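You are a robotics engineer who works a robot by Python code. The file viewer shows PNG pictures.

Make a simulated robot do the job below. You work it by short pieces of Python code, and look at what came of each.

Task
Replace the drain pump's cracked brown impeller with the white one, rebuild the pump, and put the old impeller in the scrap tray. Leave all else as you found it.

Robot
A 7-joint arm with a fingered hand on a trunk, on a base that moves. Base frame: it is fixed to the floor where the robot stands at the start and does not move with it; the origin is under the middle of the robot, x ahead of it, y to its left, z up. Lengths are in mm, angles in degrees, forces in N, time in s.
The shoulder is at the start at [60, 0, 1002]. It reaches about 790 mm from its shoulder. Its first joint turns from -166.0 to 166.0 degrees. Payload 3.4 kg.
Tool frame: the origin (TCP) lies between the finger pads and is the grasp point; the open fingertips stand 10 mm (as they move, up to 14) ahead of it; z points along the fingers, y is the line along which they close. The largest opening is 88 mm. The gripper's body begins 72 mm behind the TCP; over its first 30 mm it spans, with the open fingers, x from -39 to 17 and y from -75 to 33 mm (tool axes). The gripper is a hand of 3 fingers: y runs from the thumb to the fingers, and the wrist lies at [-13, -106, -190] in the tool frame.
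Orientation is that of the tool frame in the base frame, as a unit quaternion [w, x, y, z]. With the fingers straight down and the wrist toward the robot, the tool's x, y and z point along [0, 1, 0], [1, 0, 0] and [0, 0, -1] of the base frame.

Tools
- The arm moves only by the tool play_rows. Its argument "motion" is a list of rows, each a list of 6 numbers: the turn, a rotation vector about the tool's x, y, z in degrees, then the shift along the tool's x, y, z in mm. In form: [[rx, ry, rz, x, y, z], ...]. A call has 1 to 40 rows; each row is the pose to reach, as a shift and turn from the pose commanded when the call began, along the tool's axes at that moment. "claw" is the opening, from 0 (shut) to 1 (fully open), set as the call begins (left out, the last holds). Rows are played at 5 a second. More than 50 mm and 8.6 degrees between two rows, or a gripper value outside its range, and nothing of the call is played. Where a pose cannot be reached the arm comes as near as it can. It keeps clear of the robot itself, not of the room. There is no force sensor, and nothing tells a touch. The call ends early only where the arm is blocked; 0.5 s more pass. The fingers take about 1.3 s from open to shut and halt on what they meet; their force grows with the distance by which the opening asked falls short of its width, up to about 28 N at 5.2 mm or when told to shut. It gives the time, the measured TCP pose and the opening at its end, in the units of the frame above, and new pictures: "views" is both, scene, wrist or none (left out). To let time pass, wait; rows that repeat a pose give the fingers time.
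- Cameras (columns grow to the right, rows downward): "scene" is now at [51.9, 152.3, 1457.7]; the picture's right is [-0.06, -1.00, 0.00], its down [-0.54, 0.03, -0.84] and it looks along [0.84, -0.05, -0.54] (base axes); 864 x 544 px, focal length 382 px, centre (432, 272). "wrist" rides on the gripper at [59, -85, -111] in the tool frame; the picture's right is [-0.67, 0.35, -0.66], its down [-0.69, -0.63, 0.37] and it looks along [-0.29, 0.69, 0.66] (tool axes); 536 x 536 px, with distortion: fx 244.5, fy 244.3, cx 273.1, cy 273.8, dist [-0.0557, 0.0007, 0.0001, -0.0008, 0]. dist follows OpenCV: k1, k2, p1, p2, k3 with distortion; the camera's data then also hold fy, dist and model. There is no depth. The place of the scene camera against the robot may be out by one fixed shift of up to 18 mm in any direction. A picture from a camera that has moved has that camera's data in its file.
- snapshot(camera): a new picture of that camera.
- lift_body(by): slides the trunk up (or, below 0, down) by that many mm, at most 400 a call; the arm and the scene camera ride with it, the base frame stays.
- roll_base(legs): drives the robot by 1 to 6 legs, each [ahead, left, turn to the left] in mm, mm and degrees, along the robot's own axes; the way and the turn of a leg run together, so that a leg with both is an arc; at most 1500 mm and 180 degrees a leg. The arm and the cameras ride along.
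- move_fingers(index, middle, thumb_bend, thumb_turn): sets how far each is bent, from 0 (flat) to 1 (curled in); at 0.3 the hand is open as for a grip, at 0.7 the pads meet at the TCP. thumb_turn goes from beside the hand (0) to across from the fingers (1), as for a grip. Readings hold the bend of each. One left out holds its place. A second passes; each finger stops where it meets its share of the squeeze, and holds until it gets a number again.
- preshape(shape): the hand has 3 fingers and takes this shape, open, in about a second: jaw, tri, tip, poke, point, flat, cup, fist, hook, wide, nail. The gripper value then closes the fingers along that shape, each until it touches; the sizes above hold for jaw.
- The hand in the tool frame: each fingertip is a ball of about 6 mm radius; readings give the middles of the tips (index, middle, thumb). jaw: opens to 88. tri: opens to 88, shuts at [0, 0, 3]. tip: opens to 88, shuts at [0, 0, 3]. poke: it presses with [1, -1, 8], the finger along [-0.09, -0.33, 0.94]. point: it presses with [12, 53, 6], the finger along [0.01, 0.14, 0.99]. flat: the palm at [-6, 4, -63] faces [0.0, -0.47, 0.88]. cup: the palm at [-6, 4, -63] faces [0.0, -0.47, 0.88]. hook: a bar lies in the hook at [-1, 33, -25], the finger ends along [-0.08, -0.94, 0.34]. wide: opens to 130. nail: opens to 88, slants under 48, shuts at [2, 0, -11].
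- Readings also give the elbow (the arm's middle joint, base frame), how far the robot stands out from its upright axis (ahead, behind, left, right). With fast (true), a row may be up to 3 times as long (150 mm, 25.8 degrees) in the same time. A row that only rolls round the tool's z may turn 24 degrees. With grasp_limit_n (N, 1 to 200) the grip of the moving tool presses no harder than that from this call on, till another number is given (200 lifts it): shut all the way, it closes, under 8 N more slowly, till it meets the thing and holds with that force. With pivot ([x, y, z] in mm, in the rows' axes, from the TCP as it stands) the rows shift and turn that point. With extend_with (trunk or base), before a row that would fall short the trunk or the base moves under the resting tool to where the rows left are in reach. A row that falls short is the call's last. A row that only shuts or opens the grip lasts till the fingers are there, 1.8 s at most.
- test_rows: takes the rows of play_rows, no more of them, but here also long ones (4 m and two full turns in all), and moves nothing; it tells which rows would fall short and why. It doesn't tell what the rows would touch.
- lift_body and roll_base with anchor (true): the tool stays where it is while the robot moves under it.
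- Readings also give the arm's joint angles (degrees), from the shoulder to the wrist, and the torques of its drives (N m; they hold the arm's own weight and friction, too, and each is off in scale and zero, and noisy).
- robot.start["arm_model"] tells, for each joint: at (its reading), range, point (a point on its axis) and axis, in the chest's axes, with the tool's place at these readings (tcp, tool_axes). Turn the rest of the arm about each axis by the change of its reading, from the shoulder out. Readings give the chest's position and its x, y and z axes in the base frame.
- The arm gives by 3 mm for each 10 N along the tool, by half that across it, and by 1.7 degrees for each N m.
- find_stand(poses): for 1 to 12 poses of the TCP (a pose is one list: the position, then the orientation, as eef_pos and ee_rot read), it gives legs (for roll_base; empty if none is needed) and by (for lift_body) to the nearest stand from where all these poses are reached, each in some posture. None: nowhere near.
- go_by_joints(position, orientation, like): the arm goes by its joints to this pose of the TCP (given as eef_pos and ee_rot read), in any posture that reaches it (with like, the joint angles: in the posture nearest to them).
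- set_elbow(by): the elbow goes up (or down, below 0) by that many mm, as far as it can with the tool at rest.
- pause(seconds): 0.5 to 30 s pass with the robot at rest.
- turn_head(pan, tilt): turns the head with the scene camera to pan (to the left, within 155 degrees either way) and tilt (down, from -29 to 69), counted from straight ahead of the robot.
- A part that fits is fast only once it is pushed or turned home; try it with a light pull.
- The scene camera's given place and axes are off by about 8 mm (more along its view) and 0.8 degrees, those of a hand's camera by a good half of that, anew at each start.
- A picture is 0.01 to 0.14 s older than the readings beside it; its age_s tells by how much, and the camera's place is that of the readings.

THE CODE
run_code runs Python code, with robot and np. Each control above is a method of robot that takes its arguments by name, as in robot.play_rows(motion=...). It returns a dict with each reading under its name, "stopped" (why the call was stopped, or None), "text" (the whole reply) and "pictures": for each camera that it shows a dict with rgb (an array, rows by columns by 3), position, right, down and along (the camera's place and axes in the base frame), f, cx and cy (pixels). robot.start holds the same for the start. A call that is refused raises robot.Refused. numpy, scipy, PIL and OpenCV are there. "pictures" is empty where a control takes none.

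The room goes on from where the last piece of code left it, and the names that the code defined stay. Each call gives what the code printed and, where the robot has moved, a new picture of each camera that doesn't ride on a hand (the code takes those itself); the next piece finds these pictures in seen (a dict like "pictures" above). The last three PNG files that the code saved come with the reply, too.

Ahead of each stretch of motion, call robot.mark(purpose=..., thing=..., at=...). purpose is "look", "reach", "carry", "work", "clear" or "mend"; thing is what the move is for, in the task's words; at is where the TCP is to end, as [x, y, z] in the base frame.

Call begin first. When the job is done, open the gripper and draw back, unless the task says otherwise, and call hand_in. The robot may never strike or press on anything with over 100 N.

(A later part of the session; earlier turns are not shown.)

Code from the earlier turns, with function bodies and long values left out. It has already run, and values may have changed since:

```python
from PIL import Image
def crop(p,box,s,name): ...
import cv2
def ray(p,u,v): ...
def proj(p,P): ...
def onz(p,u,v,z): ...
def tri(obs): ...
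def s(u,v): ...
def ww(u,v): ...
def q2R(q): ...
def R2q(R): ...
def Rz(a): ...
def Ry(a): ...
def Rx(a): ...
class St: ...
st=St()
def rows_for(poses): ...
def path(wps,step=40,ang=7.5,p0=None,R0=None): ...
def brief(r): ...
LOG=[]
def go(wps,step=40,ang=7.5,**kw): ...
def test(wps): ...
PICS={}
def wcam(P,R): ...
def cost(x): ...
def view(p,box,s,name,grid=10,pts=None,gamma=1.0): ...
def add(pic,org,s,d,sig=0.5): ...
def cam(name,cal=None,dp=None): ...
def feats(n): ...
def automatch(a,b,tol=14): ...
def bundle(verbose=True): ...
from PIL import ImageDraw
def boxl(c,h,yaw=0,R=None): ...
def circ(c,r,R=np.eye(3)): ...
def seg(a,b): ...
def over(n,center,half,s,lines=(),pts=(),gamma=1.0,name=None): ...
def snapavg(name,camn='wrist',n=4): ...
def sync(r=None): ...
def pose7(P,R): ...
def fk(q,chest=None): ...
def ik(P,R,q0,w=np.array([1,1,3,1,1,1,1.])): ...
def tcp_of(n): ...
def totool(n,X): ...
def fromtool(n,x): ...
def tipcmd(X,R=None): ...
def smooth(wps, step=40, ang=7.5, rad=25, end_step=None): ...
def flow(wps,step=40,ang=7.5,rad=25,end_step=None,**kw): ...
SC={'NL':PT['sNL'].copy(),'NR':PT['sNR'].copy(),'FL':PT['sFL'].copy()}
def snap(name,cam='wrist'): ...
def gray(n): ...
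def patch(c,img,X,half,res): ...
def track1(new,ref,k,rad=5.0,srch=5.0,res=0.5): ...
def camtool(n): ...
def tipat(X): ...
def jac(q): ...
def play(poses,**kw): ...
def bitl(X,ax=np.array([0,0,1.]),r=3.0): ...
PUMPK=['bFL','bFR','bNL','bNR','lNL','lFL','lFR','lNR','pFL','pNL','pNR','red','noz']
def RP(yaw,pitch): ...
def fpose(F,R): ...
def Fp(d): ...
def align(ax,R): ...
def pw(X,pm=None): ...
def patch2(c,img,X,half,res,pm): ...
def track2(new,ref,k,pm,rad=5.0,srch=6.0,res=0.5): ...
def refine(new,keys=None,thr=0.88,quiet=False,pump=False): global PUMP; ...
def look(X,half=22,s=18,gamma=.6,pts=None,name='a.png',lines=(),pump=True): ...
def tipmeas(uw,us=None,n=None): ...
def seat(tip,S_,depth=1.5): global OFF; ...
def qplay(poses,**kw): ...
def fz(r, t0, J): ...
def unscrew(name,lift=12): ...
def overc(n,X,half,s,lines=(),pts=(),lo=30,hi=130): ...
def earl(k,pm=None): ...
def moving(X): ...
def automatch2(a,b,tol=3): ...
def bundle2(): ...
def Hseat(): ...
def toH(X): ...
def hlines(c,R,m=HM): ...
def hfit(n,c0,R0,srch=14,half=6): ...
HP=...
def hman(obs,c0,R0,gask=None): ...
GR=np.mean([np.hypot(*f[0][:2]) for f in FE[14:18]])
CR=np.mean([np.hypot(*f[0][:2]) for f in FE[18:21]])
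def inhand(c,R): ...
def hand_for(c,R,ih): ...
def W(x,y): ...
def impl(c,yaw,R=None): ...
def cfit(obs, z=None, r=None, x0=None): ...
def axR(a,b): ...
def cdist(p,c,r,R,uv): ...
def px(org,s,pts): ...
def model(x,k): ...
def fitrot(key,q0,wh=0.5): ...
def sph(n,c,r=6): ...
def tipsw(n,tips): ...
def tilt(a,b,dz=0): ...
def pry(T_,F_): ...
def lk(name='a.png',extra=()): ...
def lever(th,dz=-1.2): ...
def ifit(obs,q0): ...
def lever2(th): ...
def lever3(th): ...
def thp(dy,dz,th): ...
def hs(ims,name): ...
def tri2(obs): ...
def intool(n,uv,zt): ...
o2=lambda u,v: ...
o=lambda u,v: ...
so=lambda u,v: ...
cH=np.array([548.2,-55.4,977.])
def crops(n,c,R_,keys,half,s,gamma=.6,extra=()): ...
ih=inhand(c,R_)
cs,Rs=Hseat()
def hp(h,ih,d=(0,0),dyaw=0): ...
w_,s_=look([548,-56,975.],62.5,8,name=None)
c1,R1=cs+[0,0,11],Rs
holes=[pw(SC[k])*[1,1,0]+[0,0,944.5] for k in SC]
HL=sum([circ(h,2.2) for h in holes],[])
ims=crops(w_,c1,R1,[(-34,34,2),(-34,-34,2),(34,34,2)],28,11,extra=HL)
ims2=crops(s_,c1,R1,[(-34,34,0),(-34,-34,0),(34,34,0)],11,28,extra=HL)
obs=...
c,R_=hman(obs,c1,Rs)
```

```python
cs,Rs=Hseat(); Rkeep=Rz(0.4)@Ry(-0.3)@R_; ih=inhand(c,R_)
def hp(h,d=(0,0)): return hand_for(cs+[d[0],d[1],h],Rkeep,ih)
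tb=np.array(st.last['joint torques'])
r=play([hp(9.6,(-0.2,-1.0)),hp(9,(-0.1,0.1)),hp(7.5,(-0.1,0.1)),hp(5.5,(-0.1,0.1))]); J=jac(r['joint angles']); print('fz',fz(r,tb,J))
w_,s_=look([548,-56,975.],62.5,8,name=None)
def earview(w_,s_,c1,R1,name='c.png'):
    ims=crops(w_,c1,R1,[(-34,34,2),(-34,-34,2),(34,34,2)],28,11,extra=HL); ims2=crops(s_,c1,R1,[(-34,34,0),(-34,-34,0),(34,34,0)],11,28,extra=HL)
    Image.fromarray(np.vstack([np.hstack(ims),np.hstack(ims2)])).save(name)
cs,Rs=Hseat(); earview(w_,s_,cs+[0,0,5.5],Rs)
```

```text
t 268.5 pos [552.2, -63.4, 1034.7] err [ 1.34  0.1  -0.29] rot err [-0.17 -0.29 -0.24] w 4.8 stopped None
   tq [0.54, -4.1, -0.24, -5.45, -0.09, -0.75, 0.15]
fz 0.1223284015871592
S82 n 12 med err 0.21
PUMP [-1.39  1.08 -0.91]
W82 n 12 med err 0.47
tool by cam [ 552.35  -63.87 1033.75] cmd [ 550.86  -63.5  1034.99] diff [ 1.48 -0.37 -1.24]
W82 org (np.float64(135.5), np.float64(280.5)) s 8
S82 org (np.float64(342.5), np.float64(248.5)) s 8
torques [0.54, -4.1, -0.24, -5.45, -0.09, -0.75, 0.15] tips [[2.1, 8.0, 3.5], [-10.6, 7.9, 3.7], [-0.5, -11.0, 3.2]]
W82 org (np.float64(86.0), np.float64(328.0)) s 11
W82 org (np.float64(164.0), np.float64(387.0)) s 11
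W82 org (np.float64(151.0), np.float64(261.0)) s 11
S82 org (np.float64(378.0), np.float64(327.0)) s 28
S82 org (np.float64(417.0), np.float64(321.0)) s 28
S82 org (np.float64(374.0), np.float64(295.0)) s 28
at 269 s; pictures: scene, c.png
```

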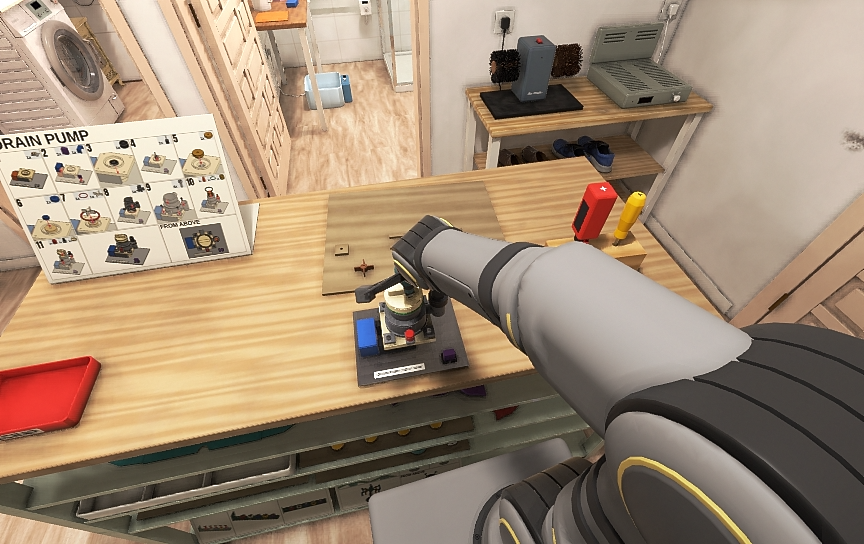

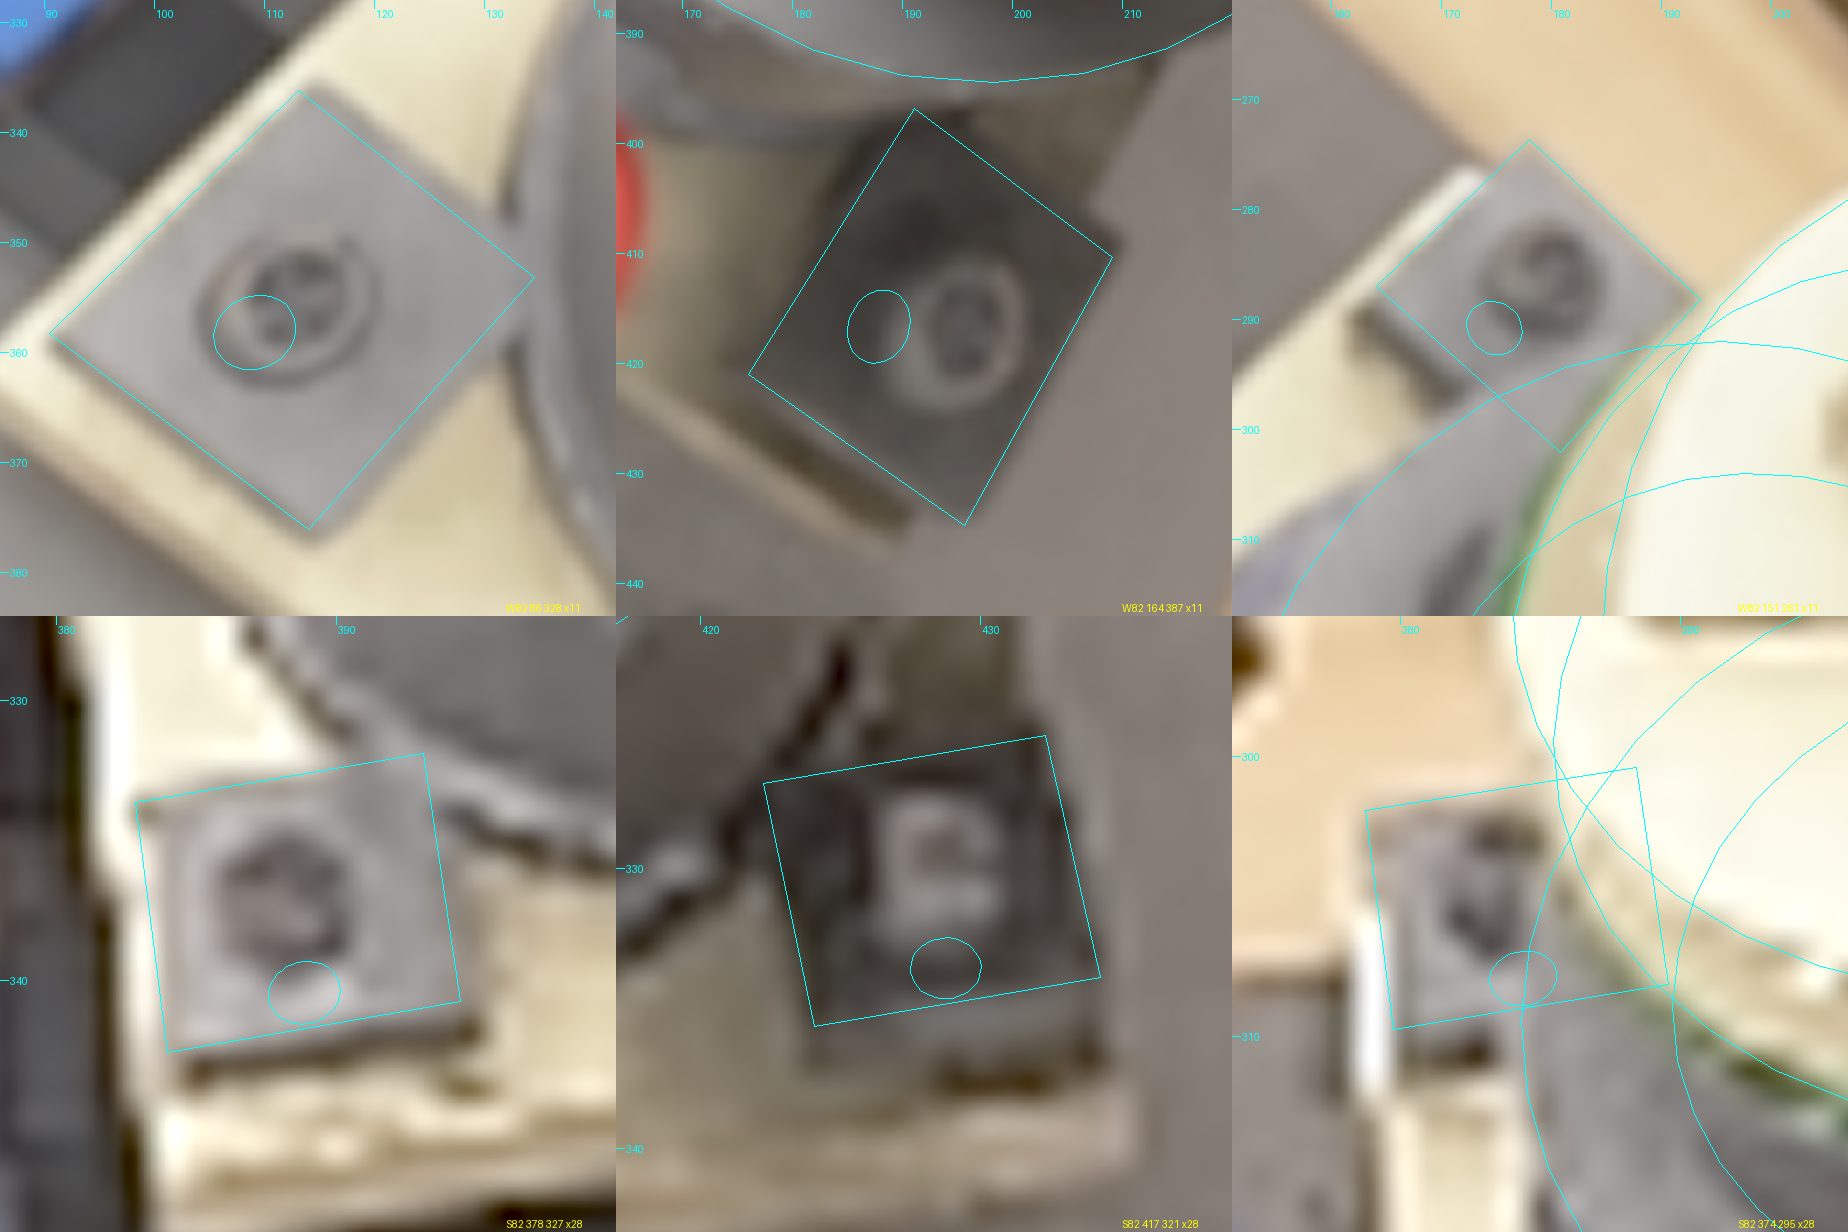

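```python
tb=np.array(st.last['joint torques']); P82=st.p.copy(); R82=st.R.copy()
for dzs in [(-1.5,-3,-4.5),(-5.5,-6.5),(-8,-9),(-10,-11)]:
    r=qplay([(P82+[-0.15,0.15,dz],R82) for dz in dzs]); J=jac(r['joint angles']); f=fz(r,tb,J); snapavg('_t'); refine('_t',quiet=True)
    print(dzs[-1],'fz %.1f'%f,r['eef_pos'],camtool('_t')[0].round(2))
    if f>9: break
w_,s_=look([548,-56,975.],62.5,8,name=None)
cs,Rs=Hseat(); earview(w_,s_,cs,Rs)
```

```text
_t n 13 med err 0.49
-4.5 fz 1.3 [551.5, -62.7, 1032.0] [ 552.03  -64.29 1030.32]
_t n 13 med err 0.33
-6.5 fz 5.1 [551.7, -63.9, 1030.9] [ 552.31  -64.37 1029.88]
_t n 13 med err 0.45
-9 fz 9.5 [551.8, -63.8, 1030.5] [ 552.37  -64.28 1029.45]
S83 n 11 med err 0.22
PUMP [-1.65  1.18 -0.88]
W83 n 13 med err 0.44
tool by cam [ 552.11  -64.15 1029.47] cmd [ 550.71  -63.35 1025.99] diff [ 1.4  -0.79  3.47]
W83 org (np.float64(137.5), np.float64(278.5)) s 8
S83 org (np.float64(342.5), np.float64(248.5)) s 8
torques [-0.81, -0.15, 0.12, -1.87, 0.29, 0.09, 0.0] tips [[5.7, 5.6, 2.9], [-8.8, 5.7, 4.0], [0.4, -9.7, 1.9]]
W83 org (np.float64(85.0), np.float64(328.0)) s 11
W83 org (np.float64(163.0), np.float64(387.0)) s 11
W83 org (np.float64(149.0), np.float64(262.0)) s 11
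S83 org (np.float64(378.0), np.float64(329.0)) s 28
S83 org (np.float64(417.0), np.float64(322.0)) s 28
S83 org (np.float64(374.0), np.float64(297.0)) s 28
at 271 s; pictures: scene, c.png
```

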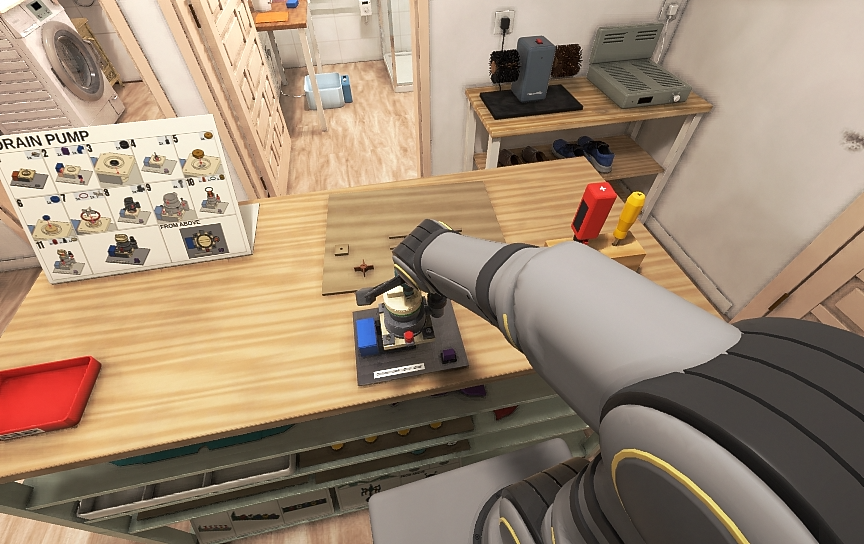

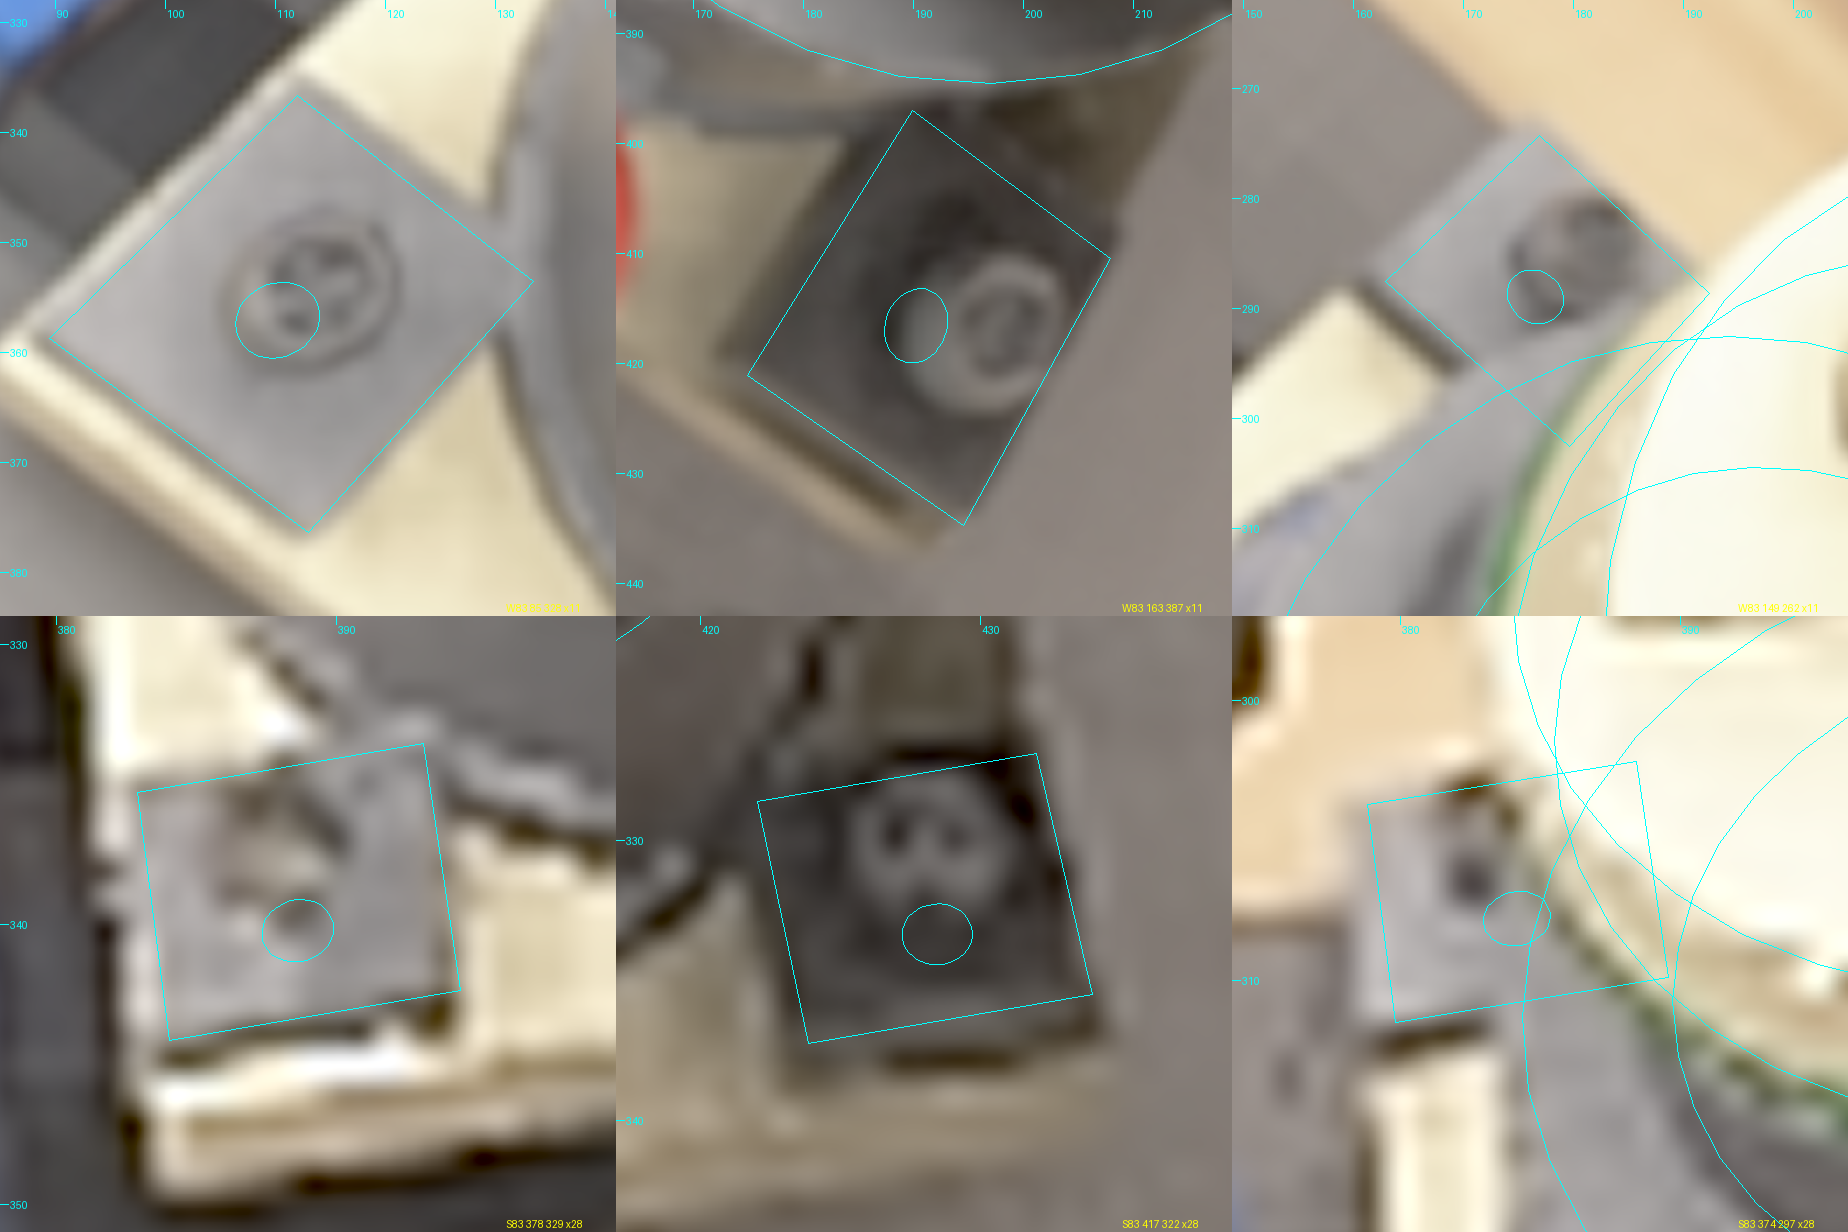

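```python
def rect(n,z=948.5,half=62,s=7,gamma=.7,c=None):
    # the picture laid flat on the plane z
    c=cs if c is None else c; g=np.arange(-half,half,1/s); Yg,Xg=np.meshgrid(-g,-g); P_=np.c_[Xg.ravel()+c[0],Yg.ravel()+c[1],np.full(Xg.size,z)]
    uv=proj(cam(n),P_).astype(np.float32); a=np.asarray(cam(n)['rgb']).astype(np.float32)
    im=cv2.remap(a,uv[:,0].reshape(Xg.shape),uv[:,1].reshape(Xg.shape),cv2.INTER_CUBIC); im=(255*(np.clip(im,0,255)/255)**gamma).astype(np.uint8)
    im=Image.fromarray(im); d=ImageDraw.Draw(im)
    for l in hlines(cs,Rs)[:4]: d.line([((half-(p[1]-c[1]))*s,(half-(p[0]-c[0]))*s) for p in l],fill=(0,255,255))
    d.text((5,5),n,fill=(255,255,0)); return np.array(im)
Image.fromarray(np.vstack([np.hstack([rect(n,s=5) for n in ('S41','S42','S83')]),np.hstack([rect(n,s=5) for n in ('W41','W42','W83')])])).save('a.png')
ims=[over(n,[520,-55,950.],(36,22),13,[],gamma=.7) for n in ('S42','S83','S41','S82')]
Image.fromarray(np.vstack([np.hstack(ims[:2]),np.hstack(ims[2:])])).save('b.png')
```

```text
S42 org (np.float64(373.0), np.float64(310.0)) s 13
S83 org (np.float64(373.0), np.float64(310.0)) s 13
S41 org (np.float64(373.0), np.float64(310.0)) s 13
S82 org (np.float64(373.0), np.float64(310.0)) s 13
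at 271 s; pictures: a.png, b.png
```

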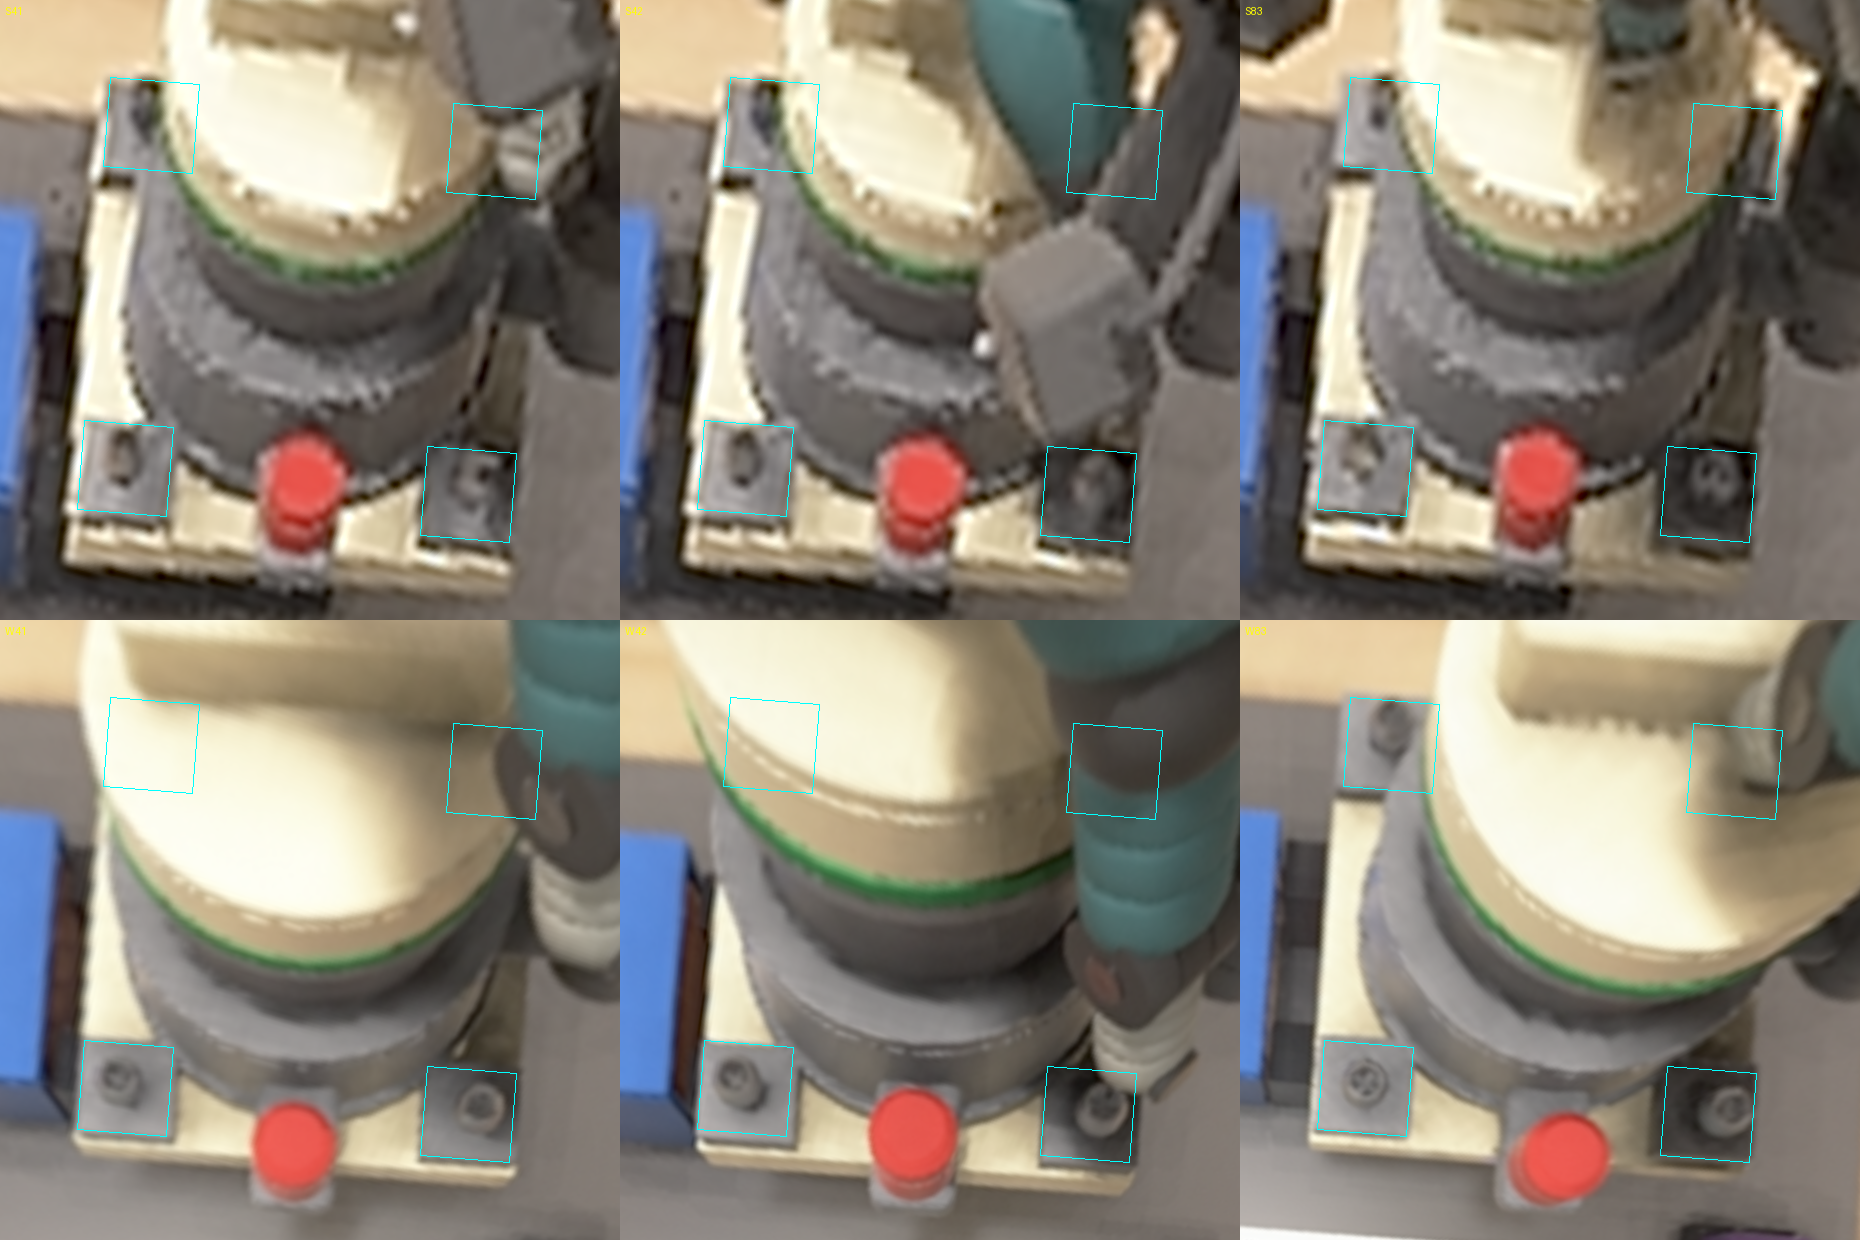

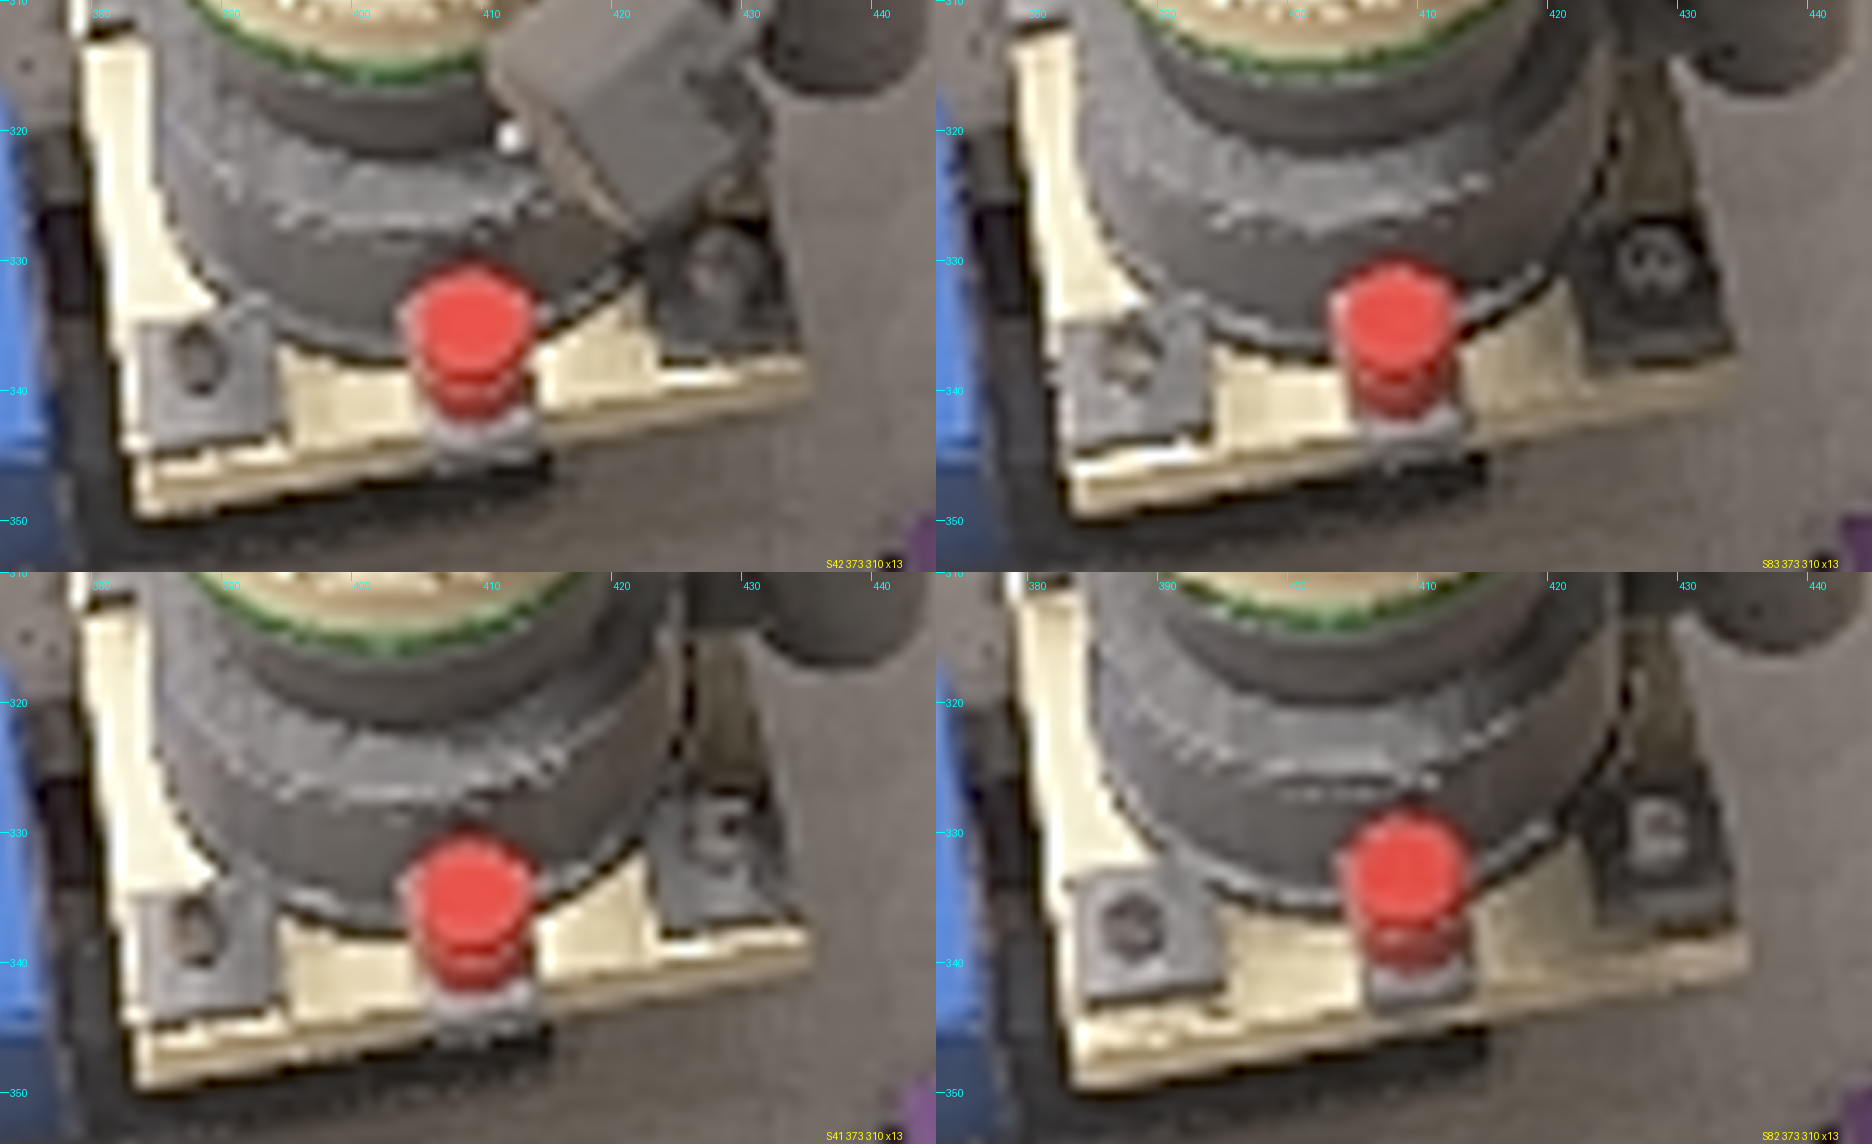

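```python
def shiftof(n0,n1,X,half,up=8,rng=2.5):
    A=np.array(view(cam(n0),tuple(np.r_[proj(cam(n0),X)-half,proj(cam(n0),X)+half]),up,None,grid=0)).astype(np.float32)
    B=np.array(view(cam(n1),tuple(np.r_[proj(cam(n1),X)-half-rng,proj(cam(n1),X)+half+rng]),up,None,grid=0)).astype(np.float32)
    m=cv2.matchTemplate(B,A,cv2.TM_CCOEFF_NORMED); _,v,_,loc=cv2.minMaxLoc(m); d=np.array(loc)/up-rng
    uv=proj(cam(n1),X)+d; return (onz(cam(n1),*uv,X[2])-X)[:2].round(2),round(v,2)
def hcheck(n1,refs=('S41','S42')):
    for nm,X,h in [('plug',(-50,0,28),6),('NL ear',(-41,30,4),3.5),('NL ear2',(-41,41,4),3),('NR ear',(-42,-27,4),3),('FL ear',(25,42,4),3),('gasket L',(-18,24,60),5),('outlet',(-10,-58,15),6),('plate NL',(-46,46,-3),3.5),('plate NR',(-46,-44,-3),3.5),('coil',(-35,62,-8),5)]:
        print(nm,[shiftof(n0,n1,cs+Rs@np.array(X,float),h) for n0 in refs])
hcheck('S83')
```

```text
plug [(array([0.92, 0.63]), 0.93), (array([1.16, 0.58]), 0.93)]
NL ear [(array([1.17, 3.25]), 0.76), (array([1.41, 3.2 ]), 0.72)]
NL ear2 [(array([ 1.5 , -0.07]), 0.76), (array([ 1.92, -0.37]), 0.78)]
NR ear [(array([-0.73,  1.08]), 0.8), (array([-0.31,  0.75]), 0.83)]
FL ear [(array([ 1.57, -0.52]), 0.75), (array([ 1.57, -0.52]), 0.77)]
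gasket L [(array([0.3 , 0.15]), 0.98), (array([0.55, 0.1 ]), 0.96)]
outlet [(array([1.19, 1.27]), 0.98), (array([1.45, 1.19]), 0.97)]
plate NL [(array([0.77, 0.07]), 0.91), (array([1.01, 0.03]), 0.9)]
plate NR [(array([-0.98,  4.78]), 0.61), (array([-0.74,  4.71]), 0.72)]
coil [(array([0.55, 0.13]), 0.99), (array([ 0.73, -0.12]), 0.98)]
at 271 s; pictures: none, as the robot has not moved
```

```python
robot.mark(purpose='clear',thing='housing',at=[556,-80,1065])
p=P82+[-0.3,-0.5,0]
qplay([(P82+[-0.15,0.15,-6.5],R82),(P82+[-0.2,-0.2,-4.7],R82),(p+[0,0,-4.7],R82),(p+[0,0,-5.2],R82)])
r=play([(p+[0,0,-5],R82),(p+[0,0,-4],R82),(p+[0,0,3],R82),(p+[0,0,14],R82),(p+[2,-6,26],R82),(p+[5,-18,34],R82)],claw=0.5)
w_,s_=look([548,-56,975.],62.5,8,name=None)
cs,Rs=Hseat(); earview(w_,s_,cs,Rs); hcheck(s_)
res=[]
X=np.array([620,-430.7,987.])
for n in PICS:
    if n[0]=='W' and n[1].isdigit():
        p_=cam(n); uv=proj(p_,X); d=np.linalg.norm(np.array(p_['position'])-X)
        if 0<uv[0]<536 and 0<uv[1]<536 and (X-np.array(p_['position']))@np.array(p_['along'])>0 and d<330: res.append((n,int(d),(np.array(p_['position'])-X).round()))
print(res)
```

```text
t 274.8 pos [558.2, -80.6, 1068.4] err [ 2.64  1.4  -0.59] rot err [-0.17 -0.46 -0.24] w 44.3 stopped None
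   tq [-0.07, -3.58, -0.31, -5.16, 0.04, -0.34, 0.08]
S84 n 9 med err 0.14
PUMP [-1.57  1.19 -0.92]
W84 n 13 med err 0.45
tool by cam [ 556.82  -81.74 1067.56] cmd [ 555.56  -82.   1068.99] diff [ 1.26  0.26 -1.44]
W84 org (np.float64(94.5), np.float64(280.5)) s 8
S84 org (np.float64(342.5), np.float64(248.5)) s 8
torques [-0.07, -3.58, -0.31, -5.16, 0.04, -0.34, 0.08] tips [[4.9, 28.0, 3.2], [-9.9, 28.0, 3.5], [0.1, -28.9, 1.2]]
W84 org (np.float64(49.0), np.float64(328.0)) s 11
W84 org (np.float64(122.0), np.float64(381.0)) s 11
W84 org (np.float64(115.0), np.float64(267.0)) s 11
S84 org (np.float64(378.0), np.float64(329.0)) s 28
S84 org (np.float64(417.0), np.float64(322.0)) s 28
S84 org (np.float64(374.0), np.float64(297.0)) s 28
plug [(array([1.03, 1.03]), 0.96), (array([1.21, 0.78]), 0.96)]
NL ear [(array([1.12, 1.29]), 0.89), (array([1.36, 1.25]), 0.87)]
NL ear2 [(array([0.78, 0.07]), 0.88), (array([1.01, 0.02]), 0.9)]
NR ear [(array([0.83, 1.12]), 0.93), (array([1.01, 0.85]), 0.87)]
FL ear [(array([0.88, 0.07]), 0.8), (array([1.15, 0.02]), 0.78)]
gasket L [(array([0.66, 0.49]), 0.95), (array([0.54, 0.1 ]), 0.94)]
outlet [(array([1.13, 1.05]), 0.99), (array([1.44, 1.19]), 0.98)]
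plate NL [(array([0.83, 0.28]), 0.95), (array([1.01, 0.03]), 0.95)]
plate NR [(array([-0.89, -0.42]), 0.74), (array([-0.47, -0.77]), 0.8)]
coil [(array([0.6 , 0.33]), 0.98), (array([0.79, 0.08]), 0.99)]
[('W7', 316, array([-73.,  66., 301.])), ('W8', 217, array([-72.,  68., 194.])), ('W9', 300, array([-71.,  68., 284.])), ('W19', 282, array([-73.,  63., 266.])), ('W20', 216, array([-72.,  64., 194.])), ('W21', 226, array([-203.,   99.,  -17.])), ('W22', 197, array([-176.,   87.,  -24.])), ('W23', 224, array([-203.,   92.,  -25.])), ('W24', 277, array([-67.,  68., 261.])), ('W25', 289, array([-64.,  67., 274.])), ('W40', 274, array([-71.,  66., 256.]))]
at 275 s; pictures: scene, c.png
```

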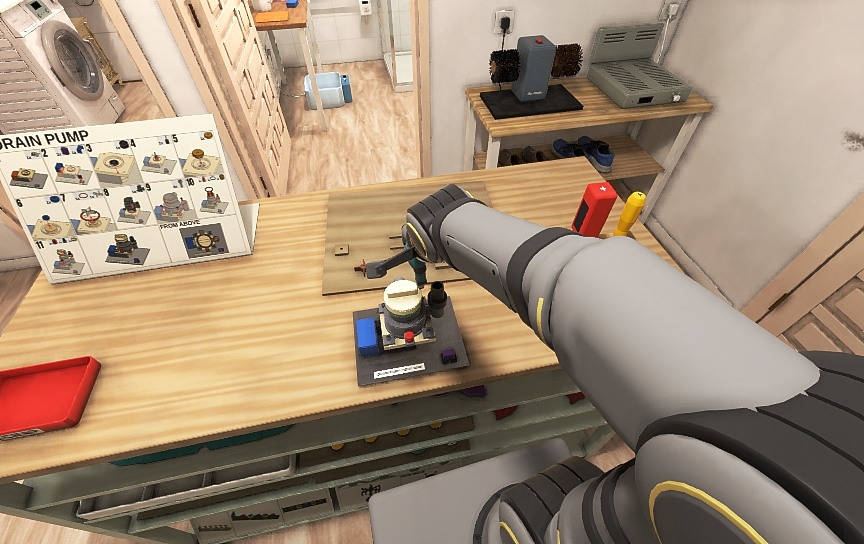

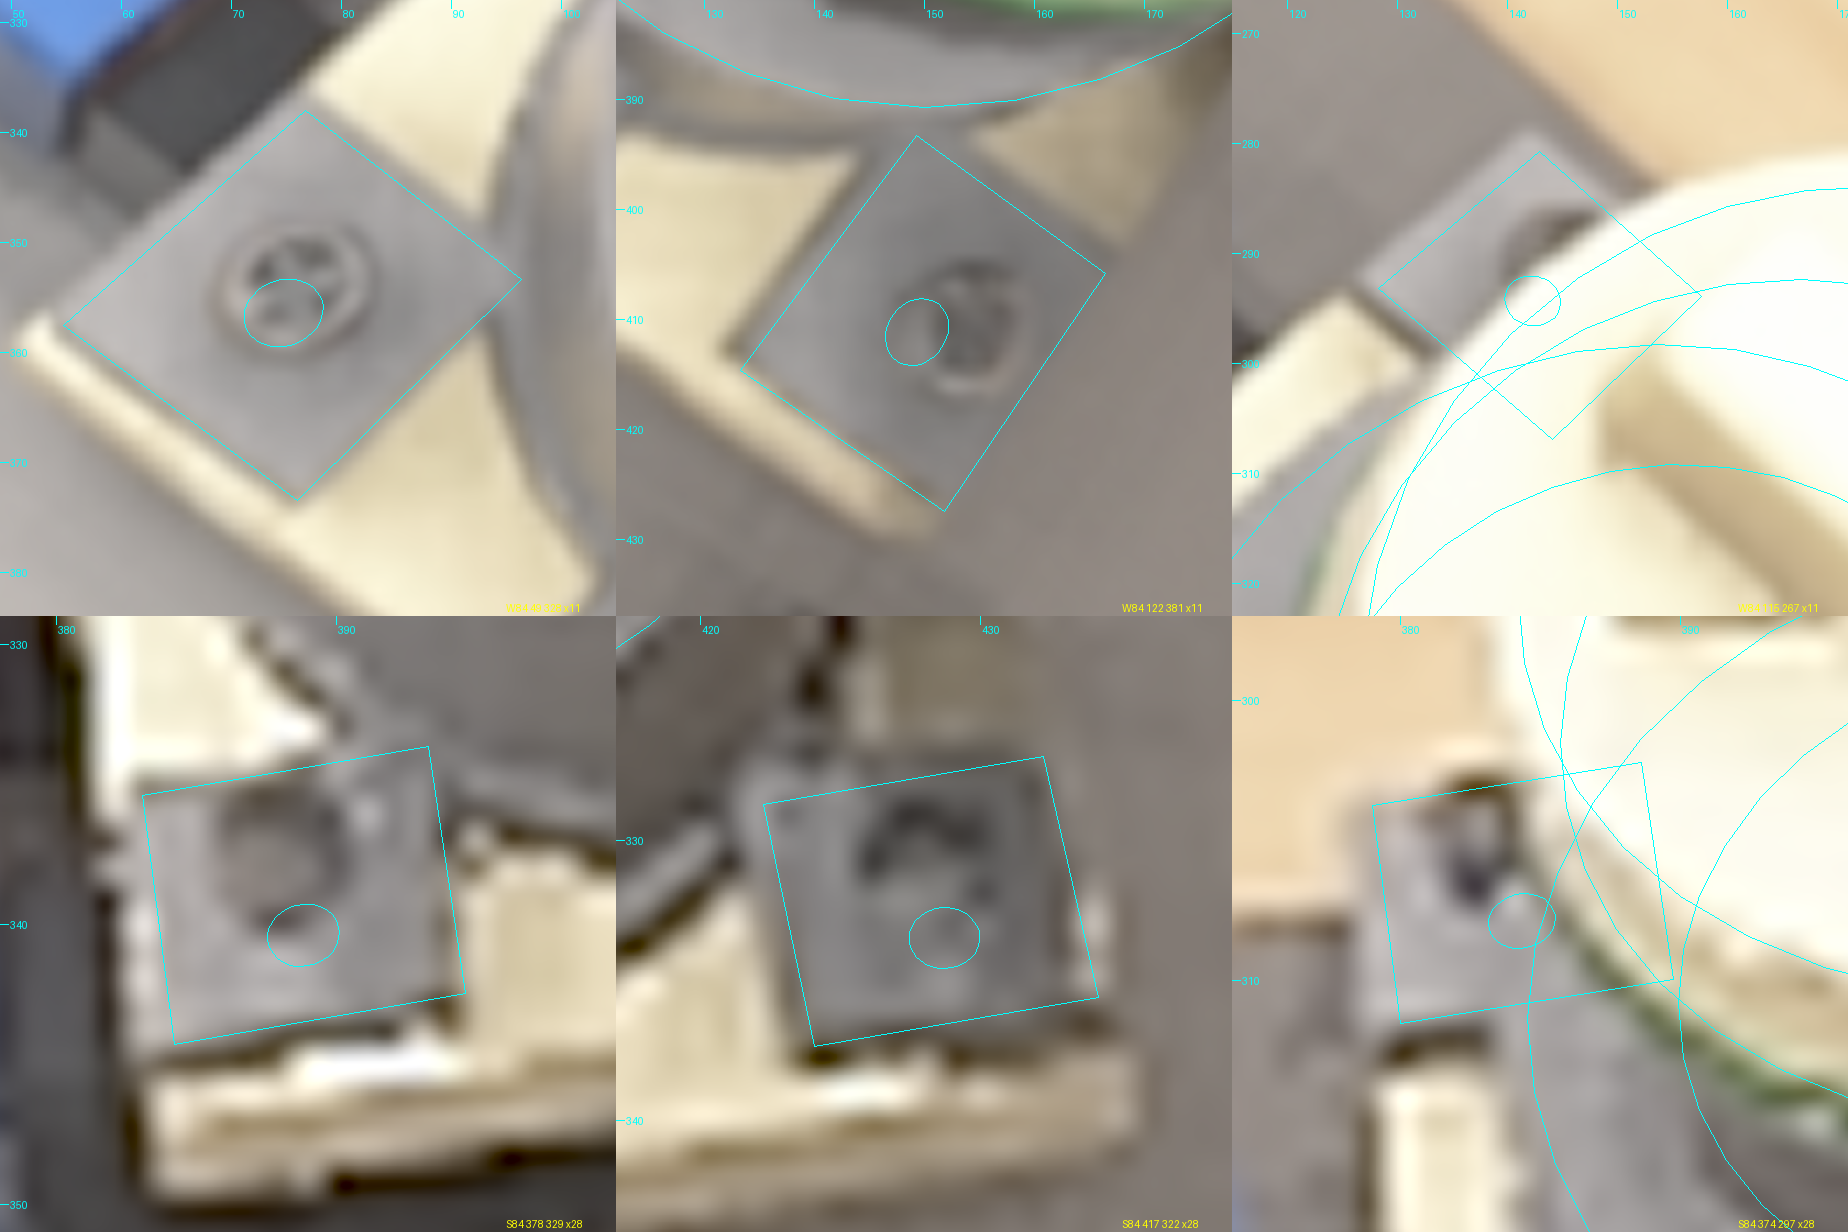

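```python
X=np.array([620,-430.7,987.])
ims=[over(n,X,(75,75),4,[],gamma=.6) for n in ('W21','W22','W23')]+[over(n,X,(30,30),10,[],gamma=.6) for n in ('S21','S23','S84')]
Image.fromarray(np.vstack([np.hstack(ims[:3]),np.hstack(ims[3:6])])).save('a.png')
for p_,r_ in LOG:
    if 55<r_['clock']<100 and p_[1]<-300: print(np.round(p_,1),r_['clock'],r_['ee_rot'],r_['width'],r_['shape'],r_['fingertips'][0],r_['joint torques'])
```

```text
W21 org (np.float64(185.0), np.float64(201.0)) s 4
W22 org (np.float64(197.0), np.float64(197.0)) s 4
W23 org (np.float64(190.0), np.float64(193.0)) s 4
S21 org (np.float64(550.0), np.float64(206.0)) s 10
S23 org (np.float64(550.0), np.float64(206.0)) s 10
S84 org (np.float64(550.0), np.float64(207.0)) s 10
[ 561.3 -418.6  951.1] 60.5 [0.327, 0.694, 0.58, 0.273] 80.7 jaw [5.3, 50.4, 2.4] [-0.33, -7.85, 0.1, -2.66, 0.18, 0.64, 0.14]
[ 536.6 -414.4  951.1] 65.7 [0.328, 0.694, 0.58, 0.272] 80.7 jaw [5.3, 50.4, 2.4] [0.14, -8.28, -0.06, -1.92, 0.14, 0.84, 0.11]
[ 620. -429. 1140.] 72.2 [0.002, 0.76, 0.65, 0.001] 80.7 jaw [5.3, 50.4, 2.4] [-0.27, -9.07, -0.11, -4.76, 0.4, -0.32, 0.06]
[ 619.7 -429.1 1063.3] 77.7 [-0.008, 0.775, 0.632, -0.005] 66.8 jaw [4.2, 39.6, 4.3] [-0.12, -8.73, -0.11, -4.6, 0.41, -0.34, 0.08]
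[ 619.7 -429.1 1063.3] 79.6 [-0.008, 0.775, 0.632, -0.005] 33.7 jaw [3.7, 23.5, 2.9] [0.1, -9.75, 0.03, -5.04, 0.32, -0.18, 0.1]
[ 621.9 -430.4 1153.2] 81.7 [0.002, 0.767, 0.642, 0.002] 30.7 jaw [4.7, 22.7, 2.7] [-0.22, -9.9, -0.13, -6.4, 0.55, -0.47, 0.12]
at 275 s; pictures: a.png
```

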